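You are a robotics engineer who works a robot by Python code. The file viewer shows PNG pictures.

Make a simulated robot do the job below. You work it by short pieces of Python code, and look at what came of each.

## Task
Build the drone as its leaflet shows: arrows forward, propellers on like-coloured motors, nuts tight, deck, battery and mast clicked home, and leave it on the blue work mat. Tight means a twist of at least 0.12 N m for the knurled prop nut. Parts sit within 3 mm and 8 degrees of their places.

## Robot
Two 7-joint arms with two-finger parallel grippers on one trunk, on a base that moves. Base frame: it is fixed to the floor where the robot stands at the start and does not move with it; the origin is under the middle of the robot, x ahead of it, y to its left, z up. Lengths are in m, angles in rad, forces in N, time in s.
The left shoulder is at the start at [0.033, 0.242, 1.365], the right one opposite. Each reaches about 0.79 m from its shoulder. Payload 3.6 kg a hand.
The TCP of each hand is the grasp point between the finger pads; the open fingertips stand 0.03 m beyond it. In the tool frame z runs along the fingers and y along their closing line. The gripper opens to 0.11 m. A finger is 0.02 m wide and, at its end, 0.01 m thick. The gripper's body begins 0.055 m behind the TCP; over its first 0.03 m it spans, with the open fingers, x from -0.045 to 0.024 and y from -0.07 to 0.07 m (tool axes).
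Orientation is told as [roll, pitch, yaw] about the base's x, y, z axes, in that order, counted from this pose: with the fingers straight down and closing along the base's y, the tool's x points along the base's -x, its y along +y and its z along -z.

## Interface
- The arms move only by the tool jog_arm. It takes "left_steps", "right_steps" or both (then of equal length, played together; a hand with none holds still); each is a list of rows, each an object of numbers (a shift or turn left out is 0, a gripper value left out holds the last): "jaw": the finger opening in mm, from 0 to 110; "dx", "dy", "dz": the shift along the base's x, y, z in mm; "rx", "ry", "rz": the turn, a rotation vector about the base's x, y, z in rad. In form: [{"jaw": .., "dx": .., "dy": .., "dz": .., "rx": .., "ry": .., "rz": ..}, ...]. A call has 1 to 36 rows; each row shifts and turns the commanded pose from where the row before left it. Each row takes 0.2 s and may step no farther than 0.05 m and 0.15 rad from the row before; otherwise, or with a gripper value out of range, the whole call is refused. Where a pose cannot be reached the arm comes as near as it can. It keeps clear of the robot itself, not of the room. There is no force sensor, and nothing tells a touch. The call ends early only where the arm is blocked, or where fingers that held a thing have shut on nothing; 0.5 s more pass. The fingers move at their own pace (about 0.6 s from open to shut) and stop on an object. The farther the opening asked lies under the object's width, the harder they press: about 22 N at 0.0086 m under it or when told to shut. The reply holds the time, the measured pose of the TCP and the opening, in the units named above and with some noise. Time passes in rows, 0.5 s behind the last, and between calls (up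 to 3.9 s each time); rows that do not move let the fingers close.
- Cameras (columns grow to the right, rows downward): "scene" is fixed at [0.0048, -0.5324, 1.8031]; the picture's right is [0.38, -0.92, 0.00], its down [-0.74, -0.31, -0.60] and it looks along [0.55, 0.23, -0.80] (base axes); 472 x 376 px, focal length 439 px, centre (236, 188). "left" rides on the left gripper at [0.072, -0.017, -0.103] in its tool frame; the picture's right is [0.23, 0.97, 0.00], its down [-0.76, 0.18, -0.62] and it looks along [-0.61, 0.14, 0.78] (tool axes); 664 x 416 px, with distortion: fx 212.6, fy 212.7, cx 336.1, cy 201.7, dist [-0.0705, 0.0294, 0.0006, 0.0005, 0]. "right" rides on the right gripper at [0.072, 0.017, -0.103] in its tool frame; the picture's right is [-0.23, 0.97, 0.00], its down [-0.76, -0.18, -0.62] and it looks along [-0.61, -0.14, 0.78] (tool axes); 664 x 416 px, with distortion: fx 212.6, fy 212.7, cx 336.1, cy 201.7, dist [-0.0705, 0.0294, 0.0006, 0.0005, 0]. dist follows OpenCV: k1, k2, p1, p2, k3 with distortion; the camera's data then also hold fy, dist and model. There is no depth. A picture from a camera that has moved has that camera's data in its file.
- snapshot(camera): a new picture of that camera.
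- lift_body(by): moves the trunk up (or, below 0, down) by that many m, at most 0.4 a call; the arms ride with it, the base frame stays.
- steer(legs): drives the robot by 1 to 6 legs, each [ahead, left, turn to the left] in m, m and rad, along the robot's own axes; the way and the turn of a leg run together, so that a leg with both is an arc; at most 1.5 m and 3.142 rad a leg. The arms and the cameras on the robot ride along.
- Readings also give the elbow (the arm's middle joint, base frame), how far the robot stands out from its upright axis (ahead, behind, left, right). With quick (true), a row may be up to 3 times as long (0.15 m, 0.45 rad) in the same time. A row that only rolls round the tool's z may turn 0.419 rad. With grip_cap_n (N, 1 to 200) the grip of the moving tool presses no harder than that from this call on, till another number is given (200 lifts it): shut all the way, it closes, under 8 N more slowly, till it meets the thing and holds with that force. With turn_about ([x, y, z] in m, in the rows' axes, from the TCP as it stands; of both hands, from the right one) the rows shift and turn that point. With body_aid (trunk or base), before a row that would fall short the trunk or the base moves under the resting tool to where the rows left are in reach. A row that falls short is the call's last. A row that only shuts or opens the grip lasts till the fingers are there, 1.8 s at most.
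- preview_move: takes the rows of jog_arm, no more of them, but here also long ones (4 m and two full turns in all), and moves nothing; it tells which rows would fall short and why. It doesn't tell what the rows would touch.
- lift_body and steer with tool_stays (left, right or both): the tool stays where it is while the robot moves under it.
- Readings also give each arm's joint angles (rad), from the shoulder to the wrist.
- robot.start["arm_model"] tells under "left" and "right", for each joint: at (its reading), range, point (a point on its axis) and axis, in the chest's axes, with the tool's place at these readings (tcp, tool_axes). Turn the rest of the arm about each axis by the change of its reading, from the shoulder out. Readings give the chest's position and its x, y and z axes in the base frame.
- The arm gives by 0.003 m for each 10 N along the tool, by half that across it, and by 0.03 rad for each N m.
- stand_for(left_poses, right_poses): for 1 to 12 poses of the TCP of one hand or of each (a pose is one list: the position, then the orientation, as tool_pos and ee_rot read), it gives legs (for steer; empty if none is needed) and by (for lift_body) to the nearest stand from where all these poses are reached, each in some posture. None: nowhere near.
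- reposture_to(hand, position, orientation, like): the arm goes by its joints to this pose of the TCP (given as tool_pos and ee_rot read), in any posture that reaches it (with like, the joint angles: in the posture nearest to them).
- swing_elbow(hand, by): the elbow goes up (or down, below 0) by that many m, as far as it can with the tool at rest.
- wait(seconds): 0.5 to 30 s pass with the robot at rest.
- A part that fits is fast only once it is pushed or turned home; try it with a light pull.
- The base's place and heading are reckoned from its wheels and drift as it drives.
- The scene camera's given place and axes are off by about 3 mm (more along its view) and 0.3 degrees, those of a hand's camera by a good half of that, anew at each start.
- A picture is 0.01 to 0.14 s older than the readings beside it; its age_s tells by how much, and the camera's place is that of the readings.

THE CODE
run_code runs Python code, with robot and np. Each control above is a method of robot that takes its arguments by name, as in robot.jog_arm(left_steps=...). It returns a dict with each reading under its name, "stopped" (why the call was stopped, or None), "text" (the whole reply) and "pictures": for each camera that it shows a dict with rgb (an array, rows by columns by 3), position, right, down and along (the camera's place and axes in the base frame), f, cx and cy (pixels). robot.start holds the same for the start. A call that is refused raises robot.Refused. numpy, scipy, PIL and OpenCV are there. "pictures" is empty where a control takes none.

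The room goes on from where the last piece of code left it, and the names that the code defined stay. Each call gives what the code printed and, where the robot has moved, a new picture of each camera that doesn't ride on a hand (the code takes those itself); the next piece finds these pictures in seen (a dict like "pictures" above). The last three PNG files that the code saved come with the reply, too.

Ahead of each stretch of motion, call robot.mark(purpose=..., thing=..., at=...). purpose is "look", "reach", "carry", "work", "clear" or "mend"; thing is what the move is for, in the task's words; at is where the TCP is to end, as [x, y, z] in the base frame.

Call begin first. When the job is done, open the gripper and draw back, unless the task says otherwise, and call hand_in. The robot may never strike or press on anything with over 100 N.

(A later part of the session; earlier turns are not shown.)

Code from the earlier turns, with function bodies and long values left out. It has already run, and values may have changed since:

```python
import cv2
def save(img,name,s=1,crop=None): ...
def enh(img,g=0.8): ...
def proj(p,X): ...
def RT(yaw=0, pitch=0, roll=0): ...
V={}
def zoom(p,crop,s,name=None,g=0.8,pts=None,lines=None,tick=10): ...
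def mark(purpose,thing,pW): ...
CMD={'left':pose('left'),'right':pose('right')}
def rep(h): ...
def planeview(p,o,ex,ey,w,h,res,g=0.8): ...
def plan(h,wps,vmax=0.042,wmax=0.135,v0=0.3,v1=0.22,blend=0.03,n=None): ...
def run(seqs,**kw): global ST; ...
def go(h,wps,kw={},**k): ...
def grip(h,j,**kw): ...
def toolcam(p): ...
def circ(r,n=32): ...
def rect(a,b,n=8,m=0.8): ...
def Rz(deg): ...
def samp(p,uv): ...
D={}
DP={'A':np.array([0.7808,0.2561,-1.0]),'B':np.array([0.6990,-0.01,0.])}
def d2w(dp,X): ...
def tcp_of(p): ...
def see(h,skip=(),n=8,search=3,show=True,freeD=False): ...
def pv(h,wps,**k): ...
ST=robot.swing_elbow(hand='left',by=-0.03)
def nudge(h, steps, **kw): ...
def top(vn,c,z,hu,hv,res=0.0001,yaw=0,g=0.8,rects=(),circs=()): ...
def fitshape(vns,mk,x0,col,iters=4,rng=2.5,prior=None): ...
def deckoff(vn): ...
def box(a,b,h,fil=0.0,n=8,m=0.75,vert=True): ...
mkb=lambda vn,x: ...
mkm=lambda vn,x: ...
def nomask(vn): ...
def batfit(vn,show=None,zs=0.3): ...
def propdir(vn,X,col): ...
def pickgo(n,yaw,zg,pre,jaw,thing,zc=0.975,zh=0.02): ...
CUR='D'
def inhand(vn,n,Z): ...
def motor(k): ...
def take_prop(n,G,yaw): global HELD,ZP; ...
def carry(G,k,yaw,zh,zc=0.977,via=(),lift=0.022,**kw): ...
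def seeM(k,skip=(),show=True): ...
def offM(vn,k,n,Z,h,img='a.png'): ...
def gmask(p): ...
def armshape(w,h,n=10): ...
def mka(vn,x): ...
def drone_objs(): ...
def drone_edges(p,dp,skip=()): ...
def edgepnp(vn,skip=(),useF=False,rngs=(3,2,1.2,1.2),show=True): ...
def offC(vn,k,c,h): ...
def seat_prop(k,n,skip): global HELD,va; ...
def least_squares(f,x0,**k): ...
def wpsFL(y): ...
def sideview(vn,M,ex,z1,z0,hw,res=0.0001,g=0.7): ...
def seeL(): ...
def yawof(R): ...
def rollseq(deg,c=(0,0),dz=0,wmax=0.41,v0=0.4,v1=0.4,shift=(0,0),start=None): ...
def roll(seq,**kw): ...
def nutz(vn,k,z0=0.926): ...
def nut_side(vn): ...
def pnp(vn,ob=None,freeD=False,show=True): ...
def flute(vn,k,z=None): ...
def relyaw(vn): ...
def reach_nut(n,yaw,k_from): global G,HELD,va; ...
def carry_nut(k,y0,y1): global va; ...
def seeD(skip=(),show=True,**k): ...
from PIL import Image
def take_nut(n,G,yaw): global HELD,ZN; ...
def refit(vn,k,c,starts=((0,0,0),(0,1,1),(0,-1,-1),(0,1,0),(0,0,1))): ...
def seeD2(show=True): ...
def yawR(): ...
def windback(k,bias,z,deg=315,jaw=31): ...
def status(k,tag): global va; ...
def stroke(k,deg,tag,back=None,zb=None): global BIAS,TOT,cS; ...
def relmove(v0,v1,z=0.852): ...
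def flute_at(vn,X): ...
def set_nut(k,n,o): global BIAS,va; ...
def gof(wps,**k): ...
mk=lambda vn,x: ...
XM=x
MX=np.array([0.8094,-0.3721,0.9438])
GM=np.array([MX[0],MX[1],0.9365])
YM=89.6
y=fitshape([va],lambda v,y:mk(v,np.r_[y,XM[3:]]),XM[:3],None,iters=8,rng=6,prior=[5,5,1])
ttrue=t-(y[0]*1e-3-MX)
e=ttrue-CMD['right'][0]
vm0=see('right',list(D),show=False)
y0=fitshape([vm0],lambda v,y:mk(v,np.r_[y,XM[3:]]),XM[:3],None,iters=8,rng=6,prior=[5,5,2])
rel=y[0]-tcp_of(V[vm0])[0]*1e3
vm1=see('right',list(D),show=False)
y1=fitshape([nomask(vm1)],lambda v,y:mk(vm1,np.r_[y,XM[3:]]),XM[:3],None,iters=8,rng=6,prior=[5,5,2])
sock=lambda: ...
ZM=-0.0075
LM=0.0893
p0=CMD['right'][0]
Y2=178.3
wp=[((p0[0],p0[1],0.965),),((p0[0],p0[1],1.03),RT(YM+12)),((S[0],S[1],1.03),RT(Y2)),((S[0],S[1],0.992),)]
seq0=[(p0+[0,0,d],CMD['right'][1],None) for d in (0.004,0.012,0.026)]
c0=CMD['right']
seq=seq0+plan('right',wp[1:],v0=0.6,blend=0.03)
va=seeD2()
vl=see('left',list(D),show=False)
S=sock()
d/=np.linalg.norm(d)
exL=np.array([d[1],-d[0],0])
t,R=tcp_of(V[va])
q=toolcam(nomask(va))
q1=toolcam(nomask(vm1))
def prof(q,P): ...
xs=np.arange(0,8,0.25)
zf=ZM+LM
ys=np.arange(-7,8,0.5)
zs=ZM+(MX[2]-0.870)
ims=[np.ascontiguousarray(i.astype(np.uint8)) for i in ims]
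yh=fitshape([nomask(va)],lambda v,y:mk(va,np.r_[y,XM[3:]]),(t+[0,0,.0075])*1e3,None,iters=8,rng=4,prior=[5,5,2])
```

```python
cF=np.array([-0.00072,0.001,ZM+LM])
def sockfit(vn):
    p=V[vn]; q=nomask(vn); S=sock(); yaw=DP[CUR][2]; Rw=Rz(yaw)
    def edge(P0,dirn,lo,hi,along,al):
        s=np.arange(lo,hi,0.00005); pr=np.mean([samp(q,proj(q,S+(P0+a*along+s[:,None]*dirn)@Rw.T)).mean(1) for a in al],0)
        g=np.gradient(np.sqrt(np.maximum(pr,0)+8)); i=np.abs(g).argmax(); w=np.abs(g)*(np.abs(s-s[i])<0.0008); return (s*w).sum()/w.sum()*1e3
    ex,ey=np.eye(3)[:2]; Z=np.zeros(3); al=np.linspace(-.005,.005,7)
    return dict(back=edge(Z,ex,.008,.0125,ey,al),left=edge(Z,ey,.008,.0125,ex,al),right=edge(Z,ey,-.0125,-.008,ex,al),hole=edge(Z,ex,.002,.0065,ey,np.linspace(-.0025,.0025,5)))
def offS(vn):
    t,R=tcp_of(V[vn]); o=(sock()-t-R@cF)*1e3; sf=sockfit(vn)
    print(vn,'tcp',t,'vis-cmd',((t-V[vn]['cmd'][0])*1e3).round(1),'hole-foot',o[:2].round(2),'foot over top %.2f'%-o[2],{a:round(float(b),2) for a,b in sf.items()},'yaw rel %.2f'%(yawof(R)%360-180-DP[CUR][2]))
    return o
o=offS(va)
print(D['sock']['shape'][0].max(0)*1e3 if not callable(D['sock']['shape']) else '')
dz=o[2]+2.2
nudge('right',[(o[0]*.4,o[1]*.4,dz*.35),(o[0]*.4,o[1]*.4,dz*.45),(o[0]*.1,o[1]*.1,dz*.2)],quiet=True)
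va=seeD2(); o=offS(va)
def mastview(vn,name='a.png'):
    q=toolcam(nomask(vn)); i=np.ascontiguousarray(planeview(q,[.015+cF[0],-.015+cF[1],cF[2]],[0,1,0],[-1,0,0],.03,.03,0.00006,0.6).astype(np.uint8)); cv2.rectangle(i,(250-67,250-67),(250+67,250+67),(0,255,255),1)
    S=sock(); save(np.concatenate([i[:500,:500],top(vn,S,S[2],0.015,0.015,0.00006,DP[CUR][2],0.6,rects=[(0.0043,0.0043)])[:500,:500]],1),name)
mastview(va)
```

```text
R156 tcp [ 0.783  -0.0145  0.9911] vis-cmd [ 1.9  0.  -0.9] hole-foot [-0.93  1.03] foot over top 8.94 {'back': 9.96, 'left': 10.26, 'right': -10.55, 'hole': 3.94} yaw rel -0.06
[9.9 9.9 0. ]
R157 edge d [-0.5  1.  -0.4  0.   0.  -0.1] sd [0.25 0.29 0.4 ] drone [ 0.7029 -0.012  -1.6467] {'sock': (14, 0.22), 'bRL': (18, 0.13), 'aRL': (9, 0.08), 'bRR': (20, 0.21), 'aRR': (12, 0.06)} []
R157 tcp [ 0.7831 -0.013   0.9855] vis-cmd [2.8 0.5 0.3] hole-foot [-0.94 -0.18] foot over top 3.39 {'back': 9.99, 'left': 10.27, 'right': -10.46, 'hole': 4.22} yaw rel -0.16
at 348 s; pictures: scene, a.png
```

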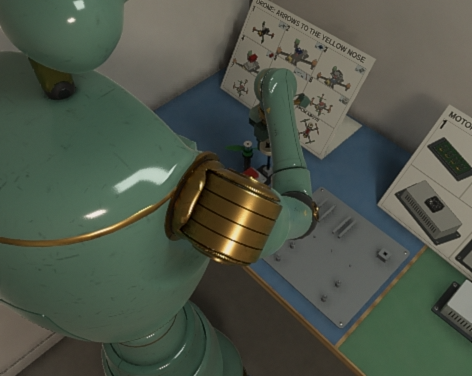

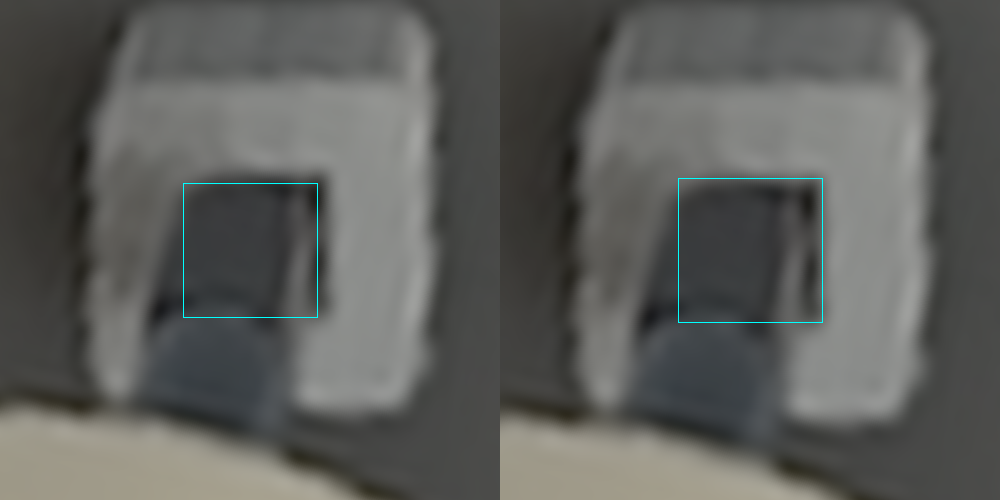

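```python
vprev=va
nudge('right',[(-0.8,-0.22,-1.2),(0,0,-2),(0,0,-2.2)],quiet=True)
va=seeD2(); o=offS(va); mastview(va); print(relmove(vprev,va))
```

```text
R158 edge d [ 1.4 -0.8 -1.4 -0.1 -0.2  0. ] sd [0.25 0.28 0.41] drone [ 0.7029 -0.012  -1.6204] {'sock': (13, 0.28), 'bRL': (19, 0.17), 'aRL': (9, 0.11), 'bRR': (20, 0.08), 'aRR': (12, 0.07)} []
R158 tcp [ 0.7813 -0.0136  0.9796] vis-cmd [ 1.9  0.2 -0.2] hole-foot [0.68 0.17] foot over top -2.52 {'back': 9.98, 'left': 10.16, 'right': -10.59, 'hole': 4.1} yaw rel -0.26
(array([-2.74,  0.72, -7.47, -6.7 , -5.43,  1.67]), 84, np.float64(0.225))
at 349 s; pictures: scene, a.png
```

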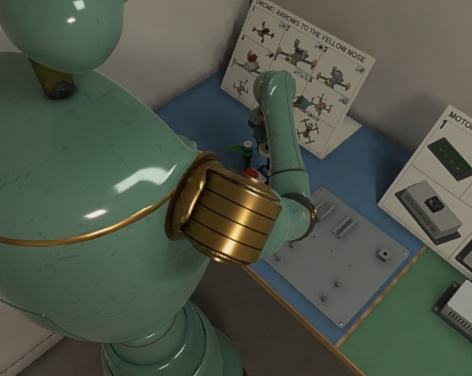

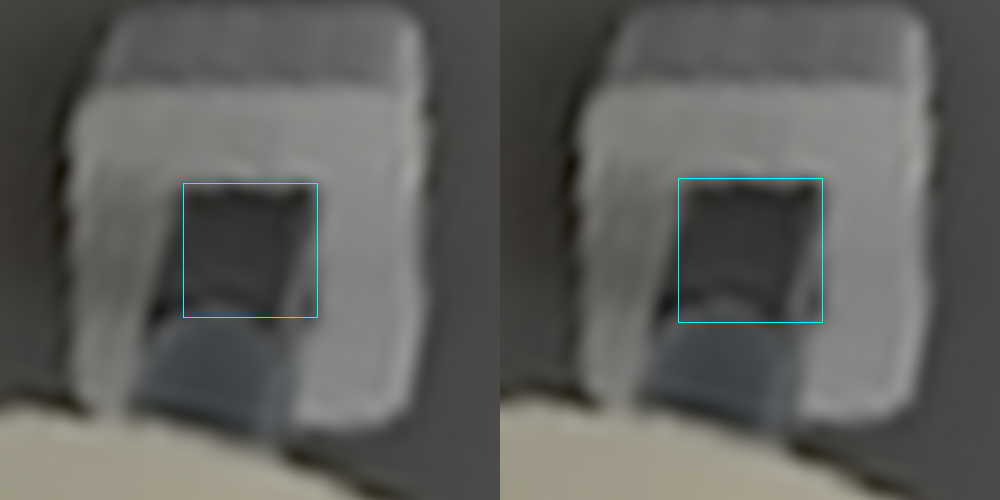

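```python
mark('work','mast',[S[0],S[1],0.967])
vprev=va
nudge('right',[(0.25,0.05,-2.5),(0,0,-3),(0,0,-2.5)],quiet=True)
va=seeD2(); o=offS(va); mastview(va); rep('right')
```

```text
R159 edge d [-0.3  1.4 -0.3  0.1 -0.  -0.1] sd [0.25 0.28 0.41] drone [ 0.7029 -0.012  -1.6861] {'sock': (8, 0.46), 'bRL': (19, 0.14), 'aRL': (8, 0.19), 'bRR': (20, 0.2), 'aRR': (10, 0.04)} []
R159 tcp [ 0.7818 -0.0133  0.9718] vis-cmd [ 2.1  0.4 -0. ] hole-foot [ 0.26 -0.06] foot over top -10.33 {'back': 9.97, 'left': 10.21, 'right': -10.55, 'hole': 4.16} yaw rel -0.12
right t=349.9 stop None p [ 0.7808 -0.0131  0.9722] err mm [1.1 0.6 0.3] rot err mrad [-2.9  4.1 -3.8] w 0.0487
   q [0.609, 0.086, -0.616, 1.497, 2.585, 2.471, -0.024] elbow [ 0.597 -0.228  1.093] chest z 1.3442
at 350 s; pictures: scene, a.png
```

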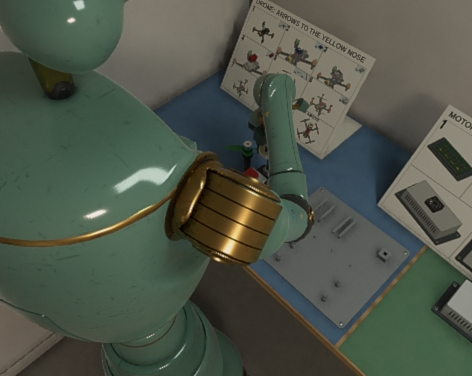

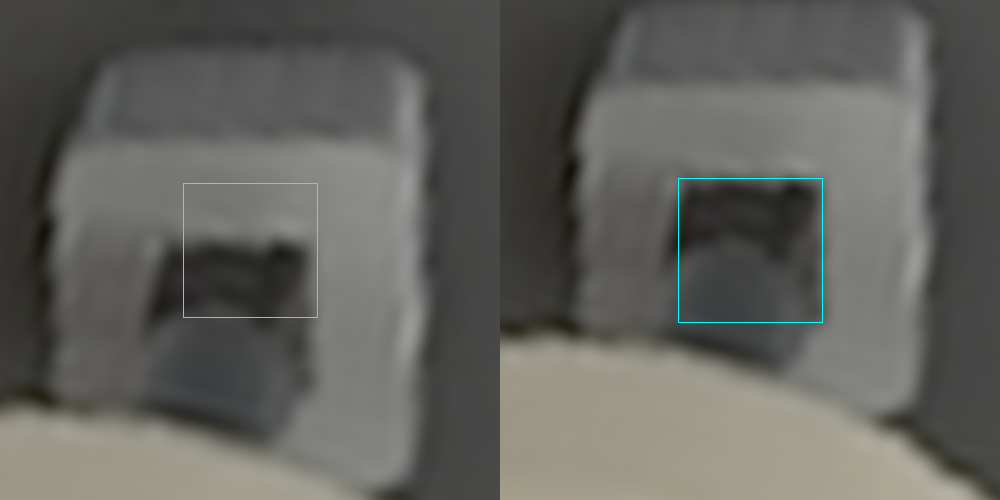

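```python
vfree=va
nudge('right',[(0,0,-3),(0,0,-3),(0,0,-3),(0,0,-2.3)],quiet=True)
va=seeD2(); o=offS(va); mastview(va); rep('right')
def discin(vn):
    t,R=tcp_of(V[vn]); yh=fitshape([nomask(vn)],lambda v,y:mk(vn,np.r_[y,XM[3:]]),(t+[0,0,.0075])*1e3,None,iters=8,rng=4,prior=[5,5,4]); return (R.T@(yh[0]-t*1e3)).round(2),yh[0].round(1)
print(discin(vfree),discin(va))
```

```text
R160 edge d [-0.4  1.   0.4  0.1  0.  -0.1] sd [0.23 0.27 0.39] drone [ 0.7029 -0.012  -1.6678] {'sock': (6, 0.51), 'bRL': (18, 0.12), 'aRL': (7, 0.17), 'bRR': (20, 0.08), 'aRR': (10, 0.04)} []
R160 tcp [ 0.7821 -0.0139  0.9664] vis-cmd [ 2.4 -0.2  5.9] hole-foot [-0.04  0.35] foot over top -15.72 {'back': 9.99, 'left': 10.34, 'right': -10.56, 'hole': 4.16} yaw rel -0.13
right t=350.9 stop None p [ 0.7805 -0.0148  0.9669] err mm [ 0.8 -1.1  6.3] rot err mrad [ 3.1  2.9 -3.8] w 0.0487
   q [0.579, 0.049, -0.562, 1.484, 2.522, 2.463, -0.072] elbow [ 0.59  -0.217  1.09 ] chest z 1.3441
(array([-0.56,  0.06, -7.78]), array([781.3, -13.3, 979.6])) (array([-0.48,  0.06, -7.97]), array([781.7, -14. , 974.4]))
at 351 s; pictures: scene, a.png
```

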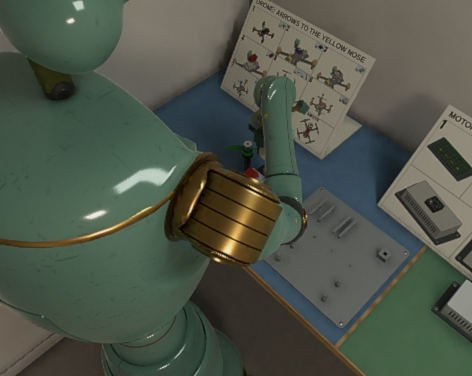

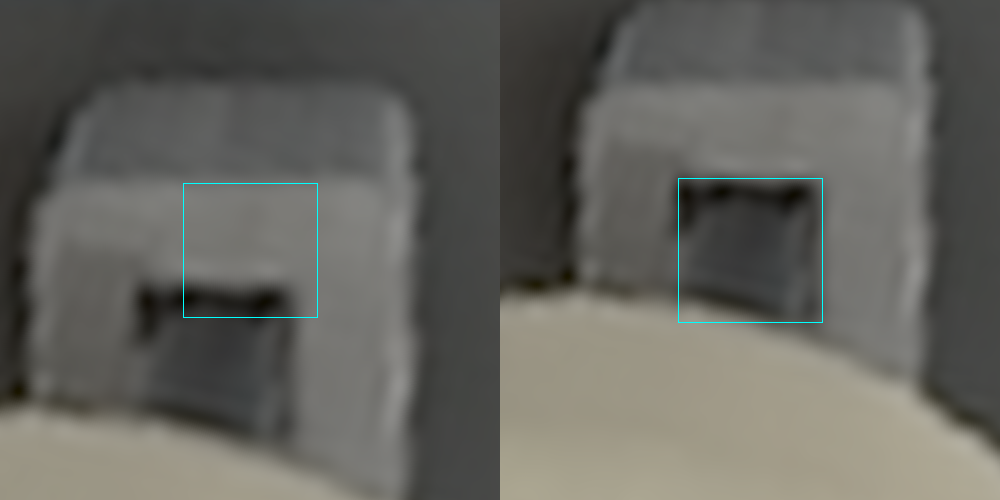

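```python
vpress=va
nudge('right',[(0,0,3.5),(0,0,3.5),(0,0,2.5)],quiet=True)
vpull=see('right',list(D),show=False); rep('right')
def handview(vn):
    q=toolcam(nomask(vn)); return planeview(q,[.035,-.025,cF[2]-0.0157],[0,1,0],[-1,0,0],.05,.05,0.0001,0.6)[:500,:500]
save(np.concatenate([handview(vpress),handview(vpull),handview(vfree)],1),'a.png')
def backedge(vn):
    q=toolcam(nomask(vn)); s=np.arange(0.005,0.014,0.00005); pr=np.mean([samp(q,proj(q,np.c_[s,0*s+a,0*s+cF[2]-0.0157])).mean(1) for a in np.linspace(-.004,.006,9)],0)
    g=np.abs(np.gradient(pr)); g[s<0.0065]=0; i=g.argmax(); w=g*(np.abs(s-s[i])<0.0008); return round((s*w).sum()/w.sum()*1e3,2)
print('socket edge in hand: press',backedge(vpress),'pull',backedge(vpull),'5 mm out',backedge(vfree),'disc',discin(vpull))
print('hand moved',relmove(vpress,vpull))
vl2=see('left',list(D),show=False); save(np.concatenate([V[v]['rgb'][::-1,::-1][200:340,240:440] for v in (vl,vl2)],1),'b.png',4)
```

```text
right t=351.8 stop None p [ 0.7799 -0.0141  0.9691] err mm [ 0.2 -0.4 -1. ] rot err mrad [ 1.1  2.  -1.8] w 0.0487
   q [0.579, 0.056, -0.572, 1.503, 2.519, 2.482, -0.075] elbow [ 0.587 -0.222  1.082] chest z 1.3431
socket edge in hand: press 9.13 pull 9.59 5 mm out 11.3 disc (array([-0.59,  0.02, -7.72]), array([779.2, -14.4, 978.1]))
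hand moved (array([-1.03,  1.2 ,  0.55, -6.35, -7.23,  3.3 ]), 87, np.float64(0.28))
at 352 s; pictures: scene, a.png, b.png
```

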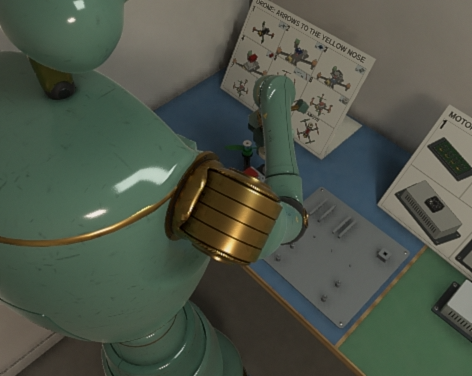

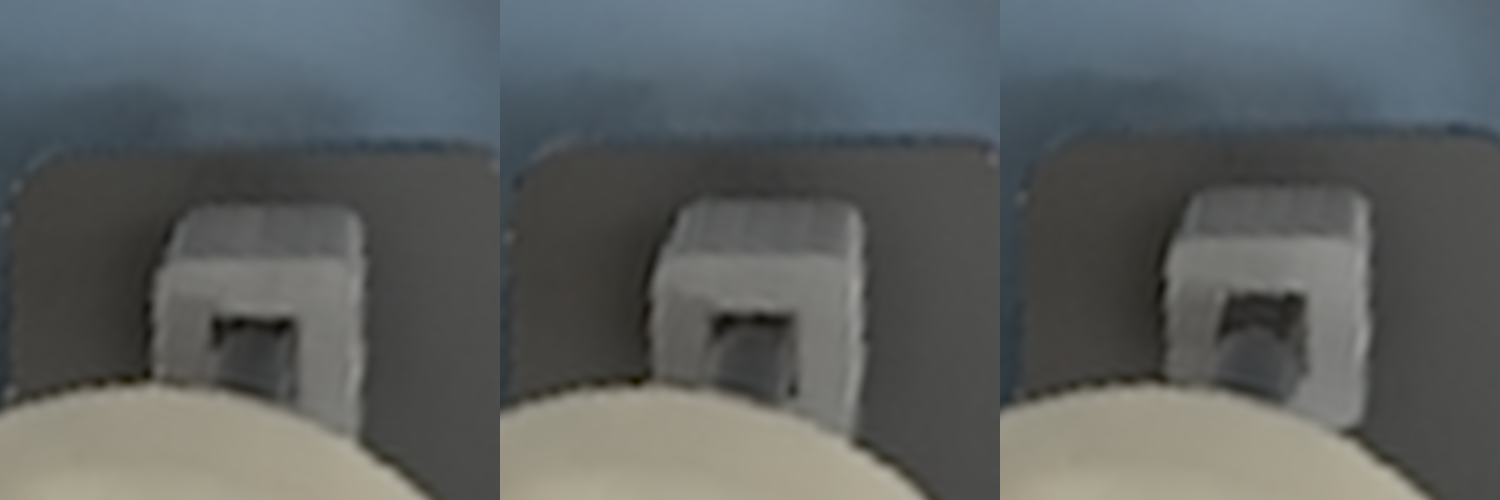

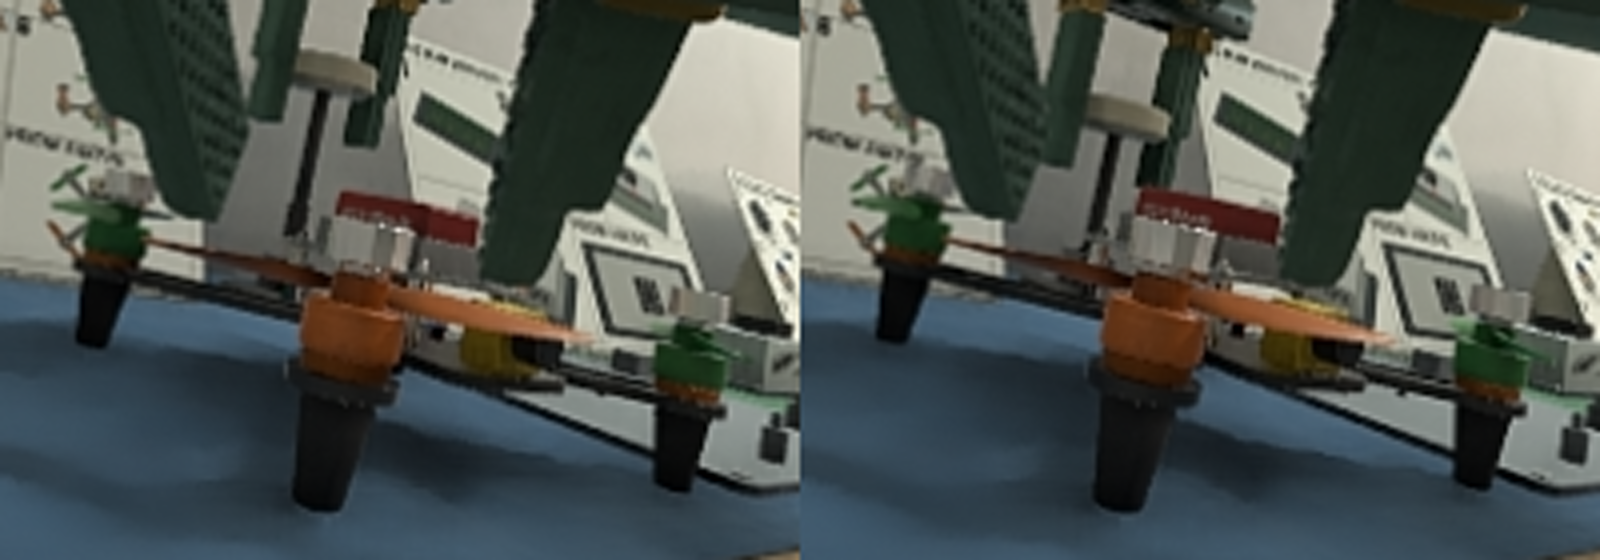

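```python
nudge('right',[(0,0,-2.2),(0,0,-1.8)],quiet=True)
va=seeD2(False); o=offS(va); print('socket edge',backedge(va))
p0=CMD['right'][0]; END=np.array([0.77,-0.21,1.08])
wp=[((p0[0],p0[1],1.045),),(END,)]
print(pv('right',wp))
mark('clear','mast',END)
grip('right',66,quiet=True)
va=seeD2(False); print('released',discin(va),sock()); vrel=va
zoom(va,(200,60,480,290),4,'b.png',0.8)
HELD=[]
go('right',wp,v0=0.25,blend=0.025)
vend=see('right',list(D),show=False)
save(enh(V[vend]['rgb'],0.8),'a.png',4,(60,40,380,290))
vl3=see('left',list(D),show=False); save(enh(V[vl3]['rgb'][::-1,::-1],0.8),'c.png',6,(240,200,440,340))
```

```text
R162 tcp [ 0.7822 -0.0143  0.9666] vis-cmd [ 2.5 -0.6  0.5] hole-foot [0.11 0.46] foot over top -15.58 {'back': 9.95, 'left': 10.25, 'right': -10.66, 'hole': 4.07} yaw rel -0.15
socket edge 9.24
(9, 'every row is in reach')
released (array([ 0.44,  1.17, -8.6 ]), array([781.7, -14.5, 974.2])) [ 0.7811 -0.0141  0.9003]
10 rows right t=355.6 stop None p [ 0.7693 -0.2094  1.0817] err mm [-0.7  0.6  1.7] rot err mrad [ 1.2  8.  -0.8] w 0.0658
   q [0.597, 0.723, -0.473, 2.028, 2.833, 2.876, -0.274] elbow [ 0.61  -0.418  1.149] chest z 1.3446
at 356 s; pictures: scene, b.png, a.png, c.png
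```

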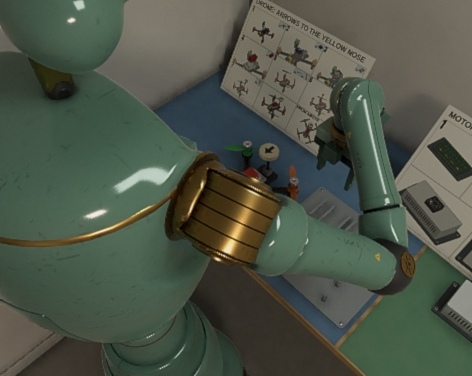

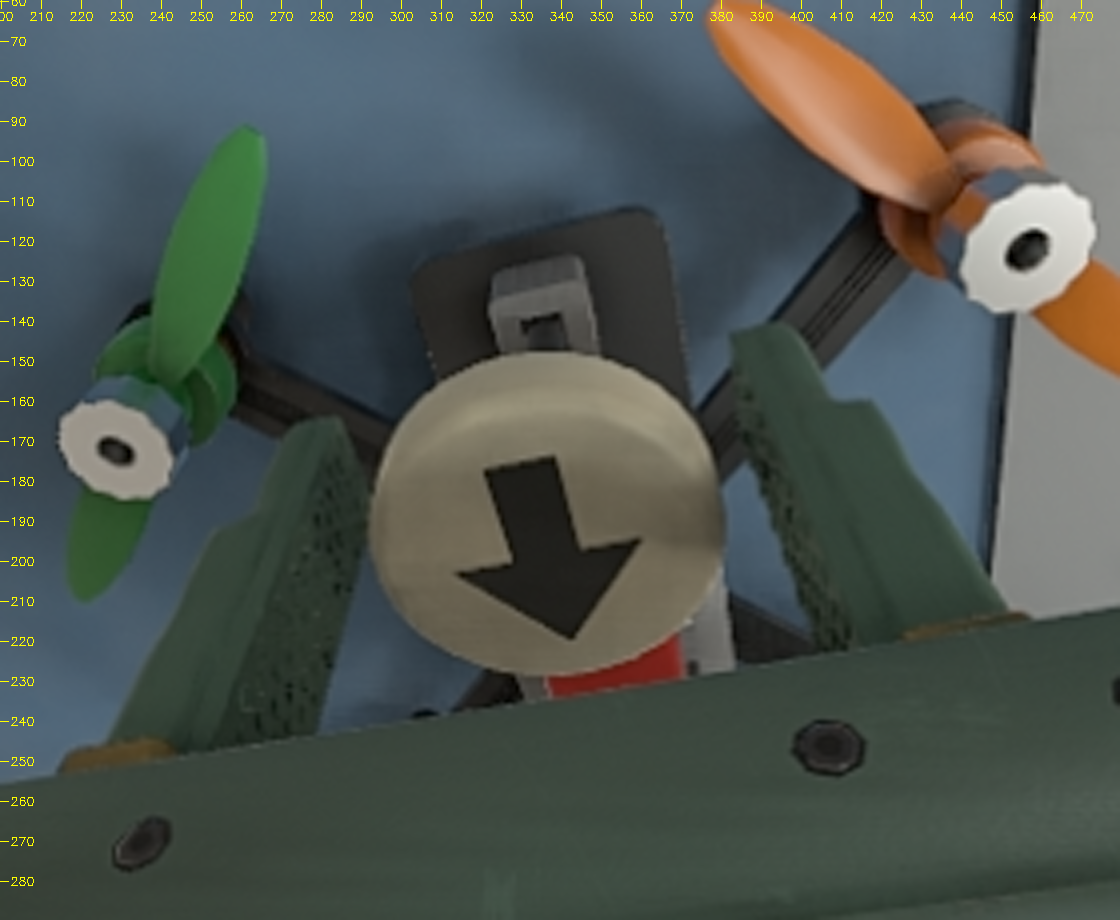

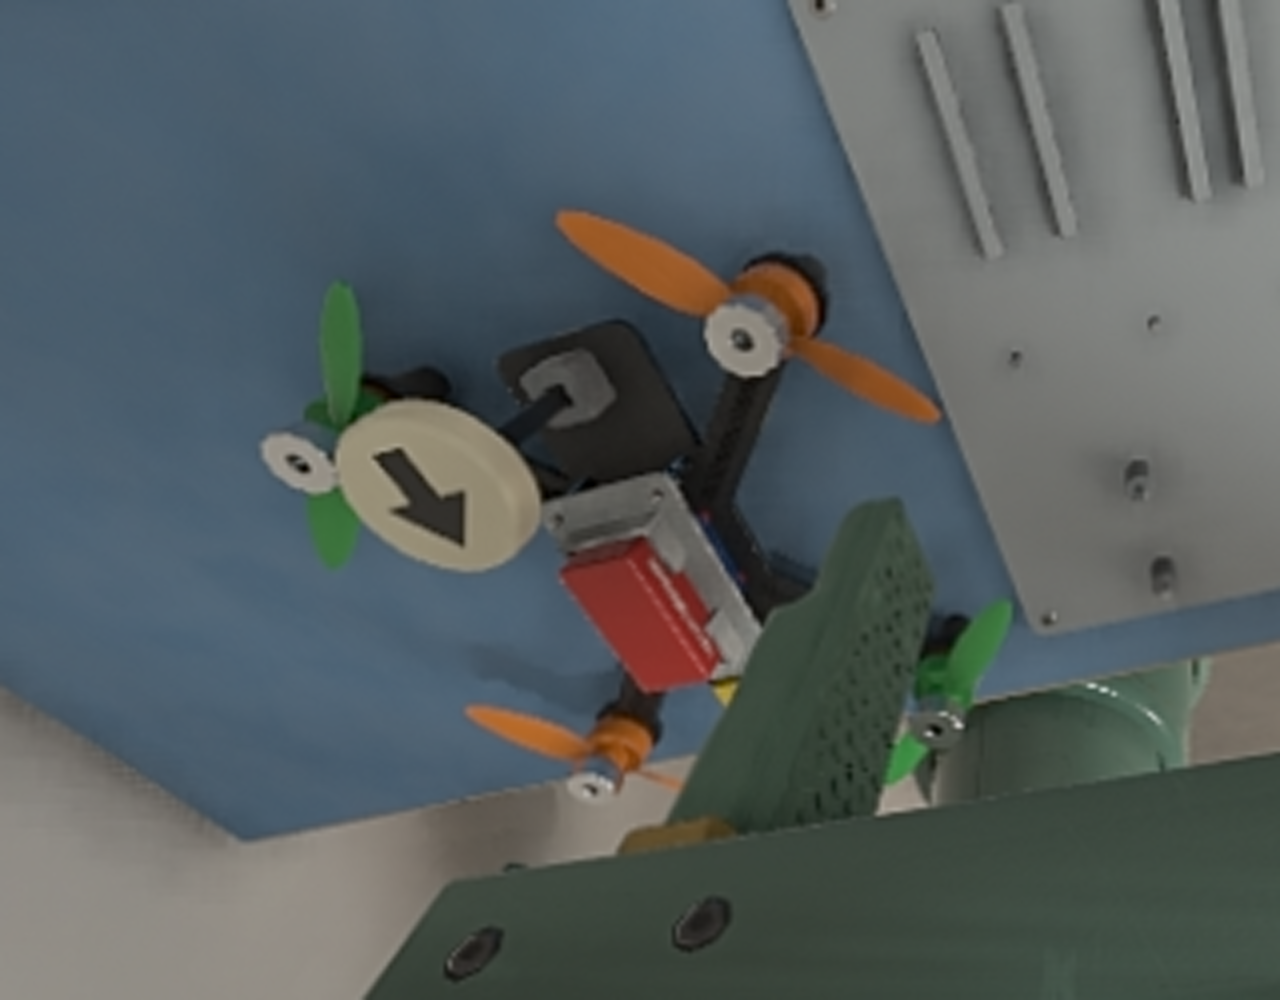

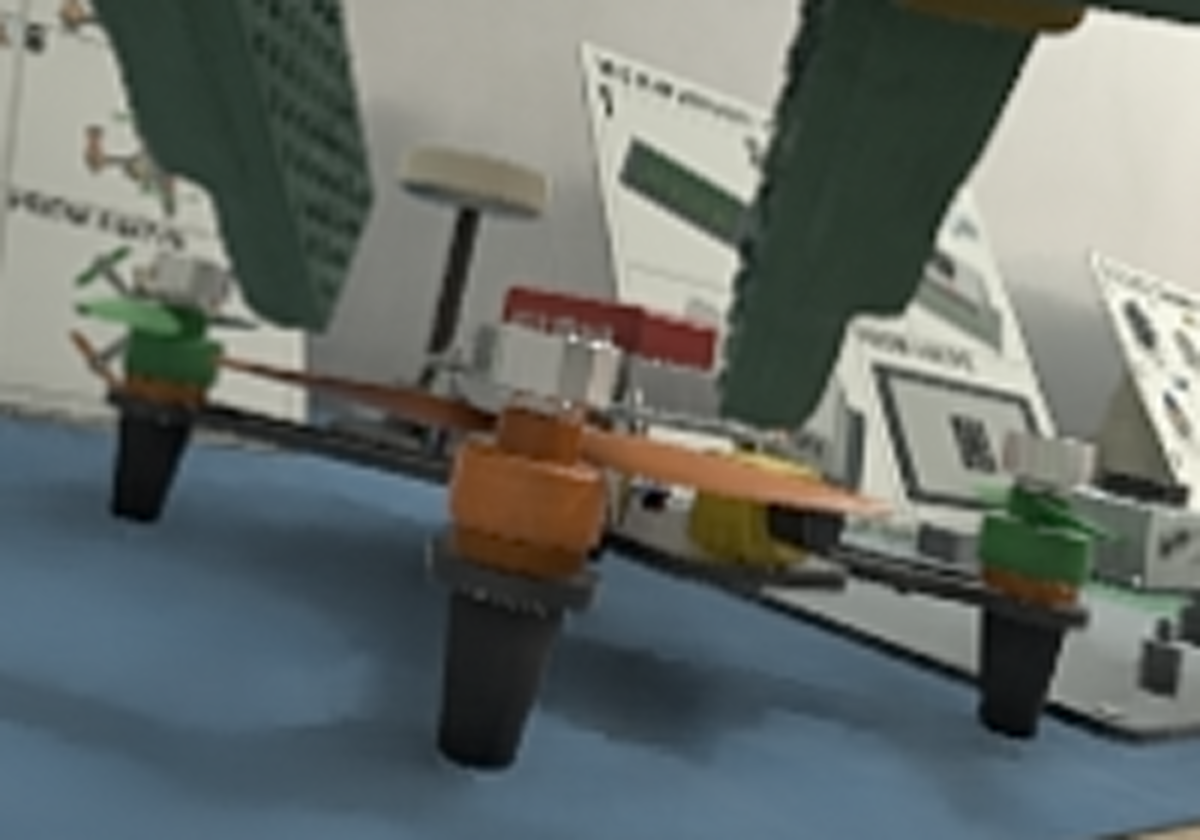

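```python
try: edgepnp(vend)
except Exception as e: print(e)
c0=DP[CUR]
save(top(vend,[c0[0],c0[1]-0.12],0.908,0.17,0.32,0.0005,c0[2],0.8),'a.png')
save(enh(V['R103']['rgb'],0.8),'b.png',5,(520,30,664,190))
for k in ('RL','RR'): print(k,'nut top',nutz(vrel,k),flute(vrel,k))
s=robot.snapshot(camera='scene'); Image.fromarray(s['pictures']['scene']['rgb']).resize((1180,940),Image.LANCZOS).save('c.png')
print(s['left_width'] if 'left_width' in s else ST['left_width'],ST['right_width'])
```

```text
R164 edge d [ 0.9 -0.1  0.2  0.1  0.  -0.1] sd [0.35 0.42 0.54] drone [ 0.7029 -0.012  -1.5786] {'bat': (23, 0.17), 'deck': (22, 0.11), 'sock': (35, 0.12), 'bFR': (6, 0.28), 'bFL': (30, 0.26), 'aFL': (6, 0.47), 'bRL': (1, 0.23), 'aRL': (6, 0.21), 'bRR': (20, 0.06), 'aRR': (13, 0.48)} []
RL nut top (np.float64(0.9244), array([-0.2, -0.1])) (3.8, 5.4, 0.25)
RR nut top (np.float64(0.9245), array([ 0., -0.])) (3.2, 4.8, 0.25)
0.0442 0.0658
at 356 s; pictures: a.png, b.png, c.png
```

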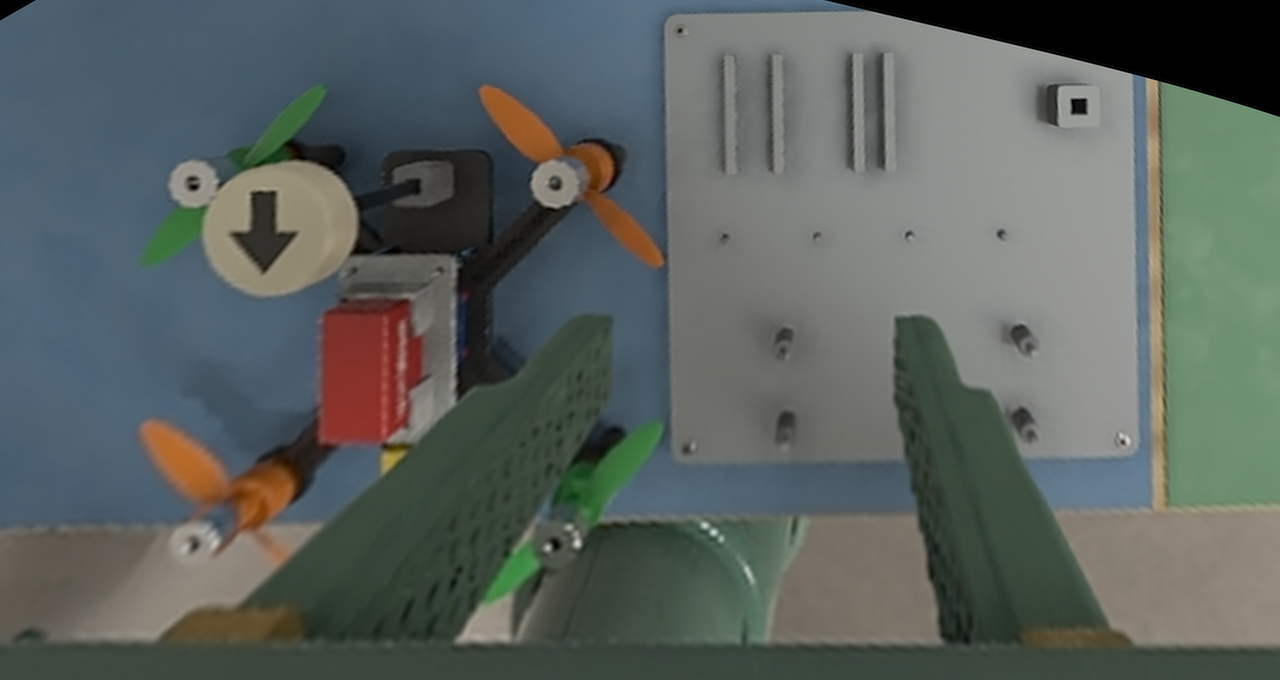

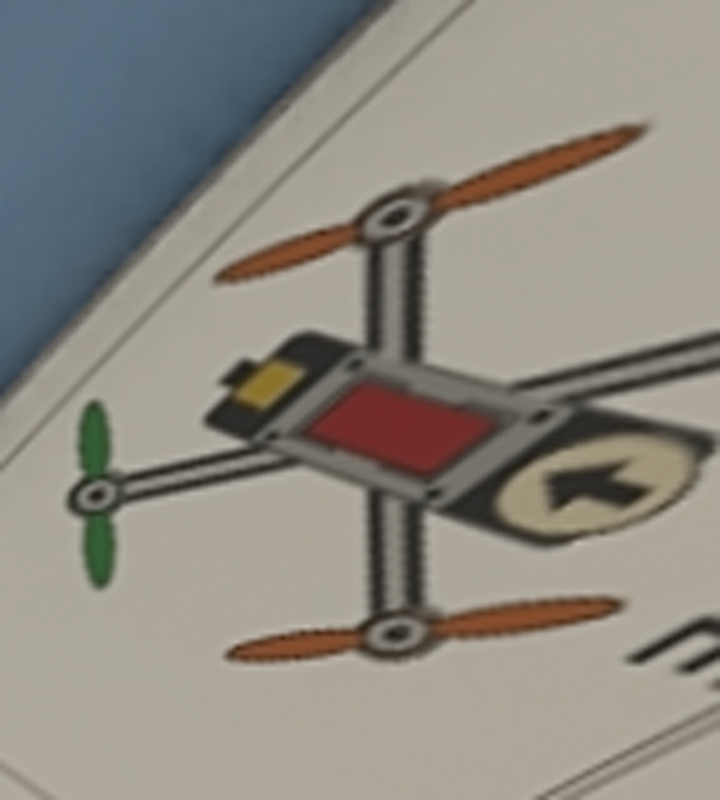

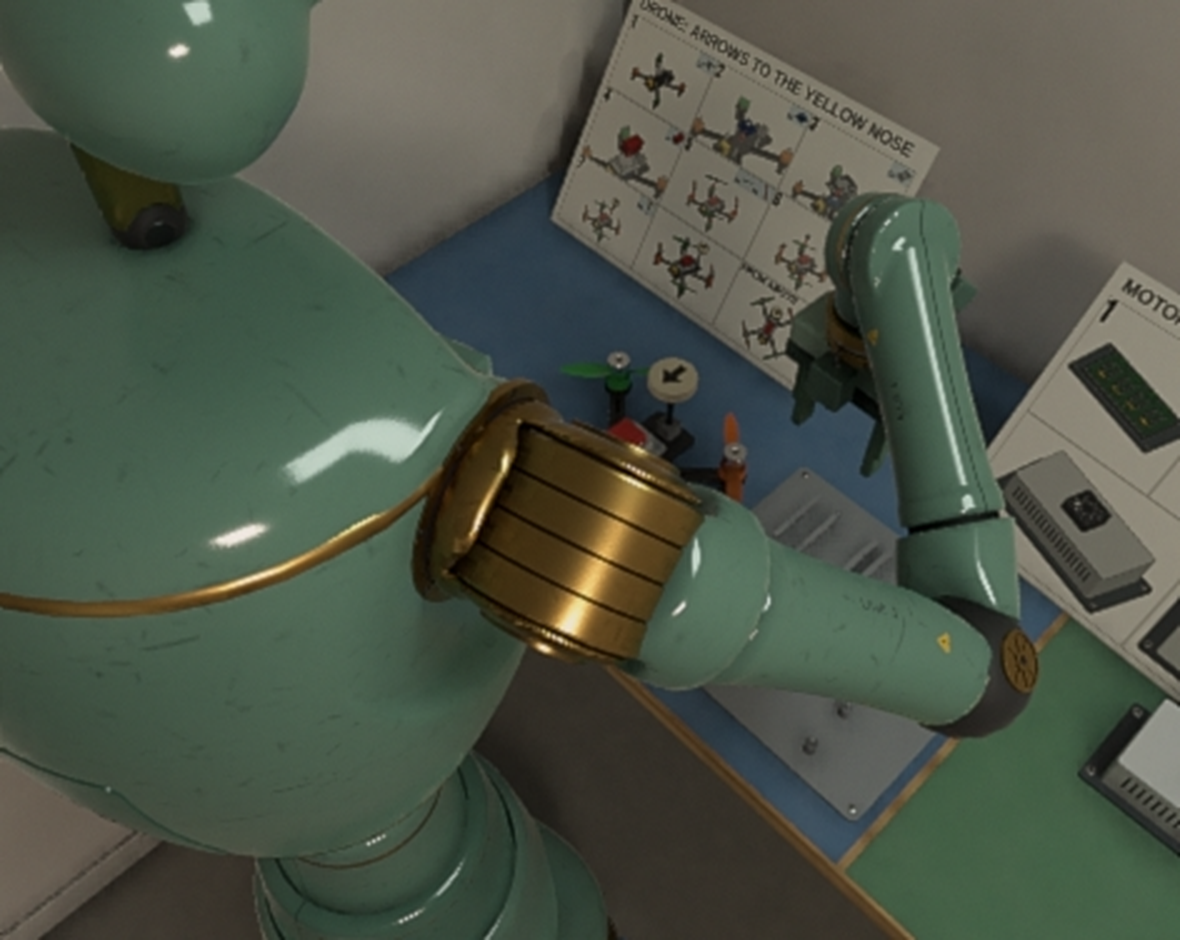

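Request:
hand_in()

```text
Handed in.
```

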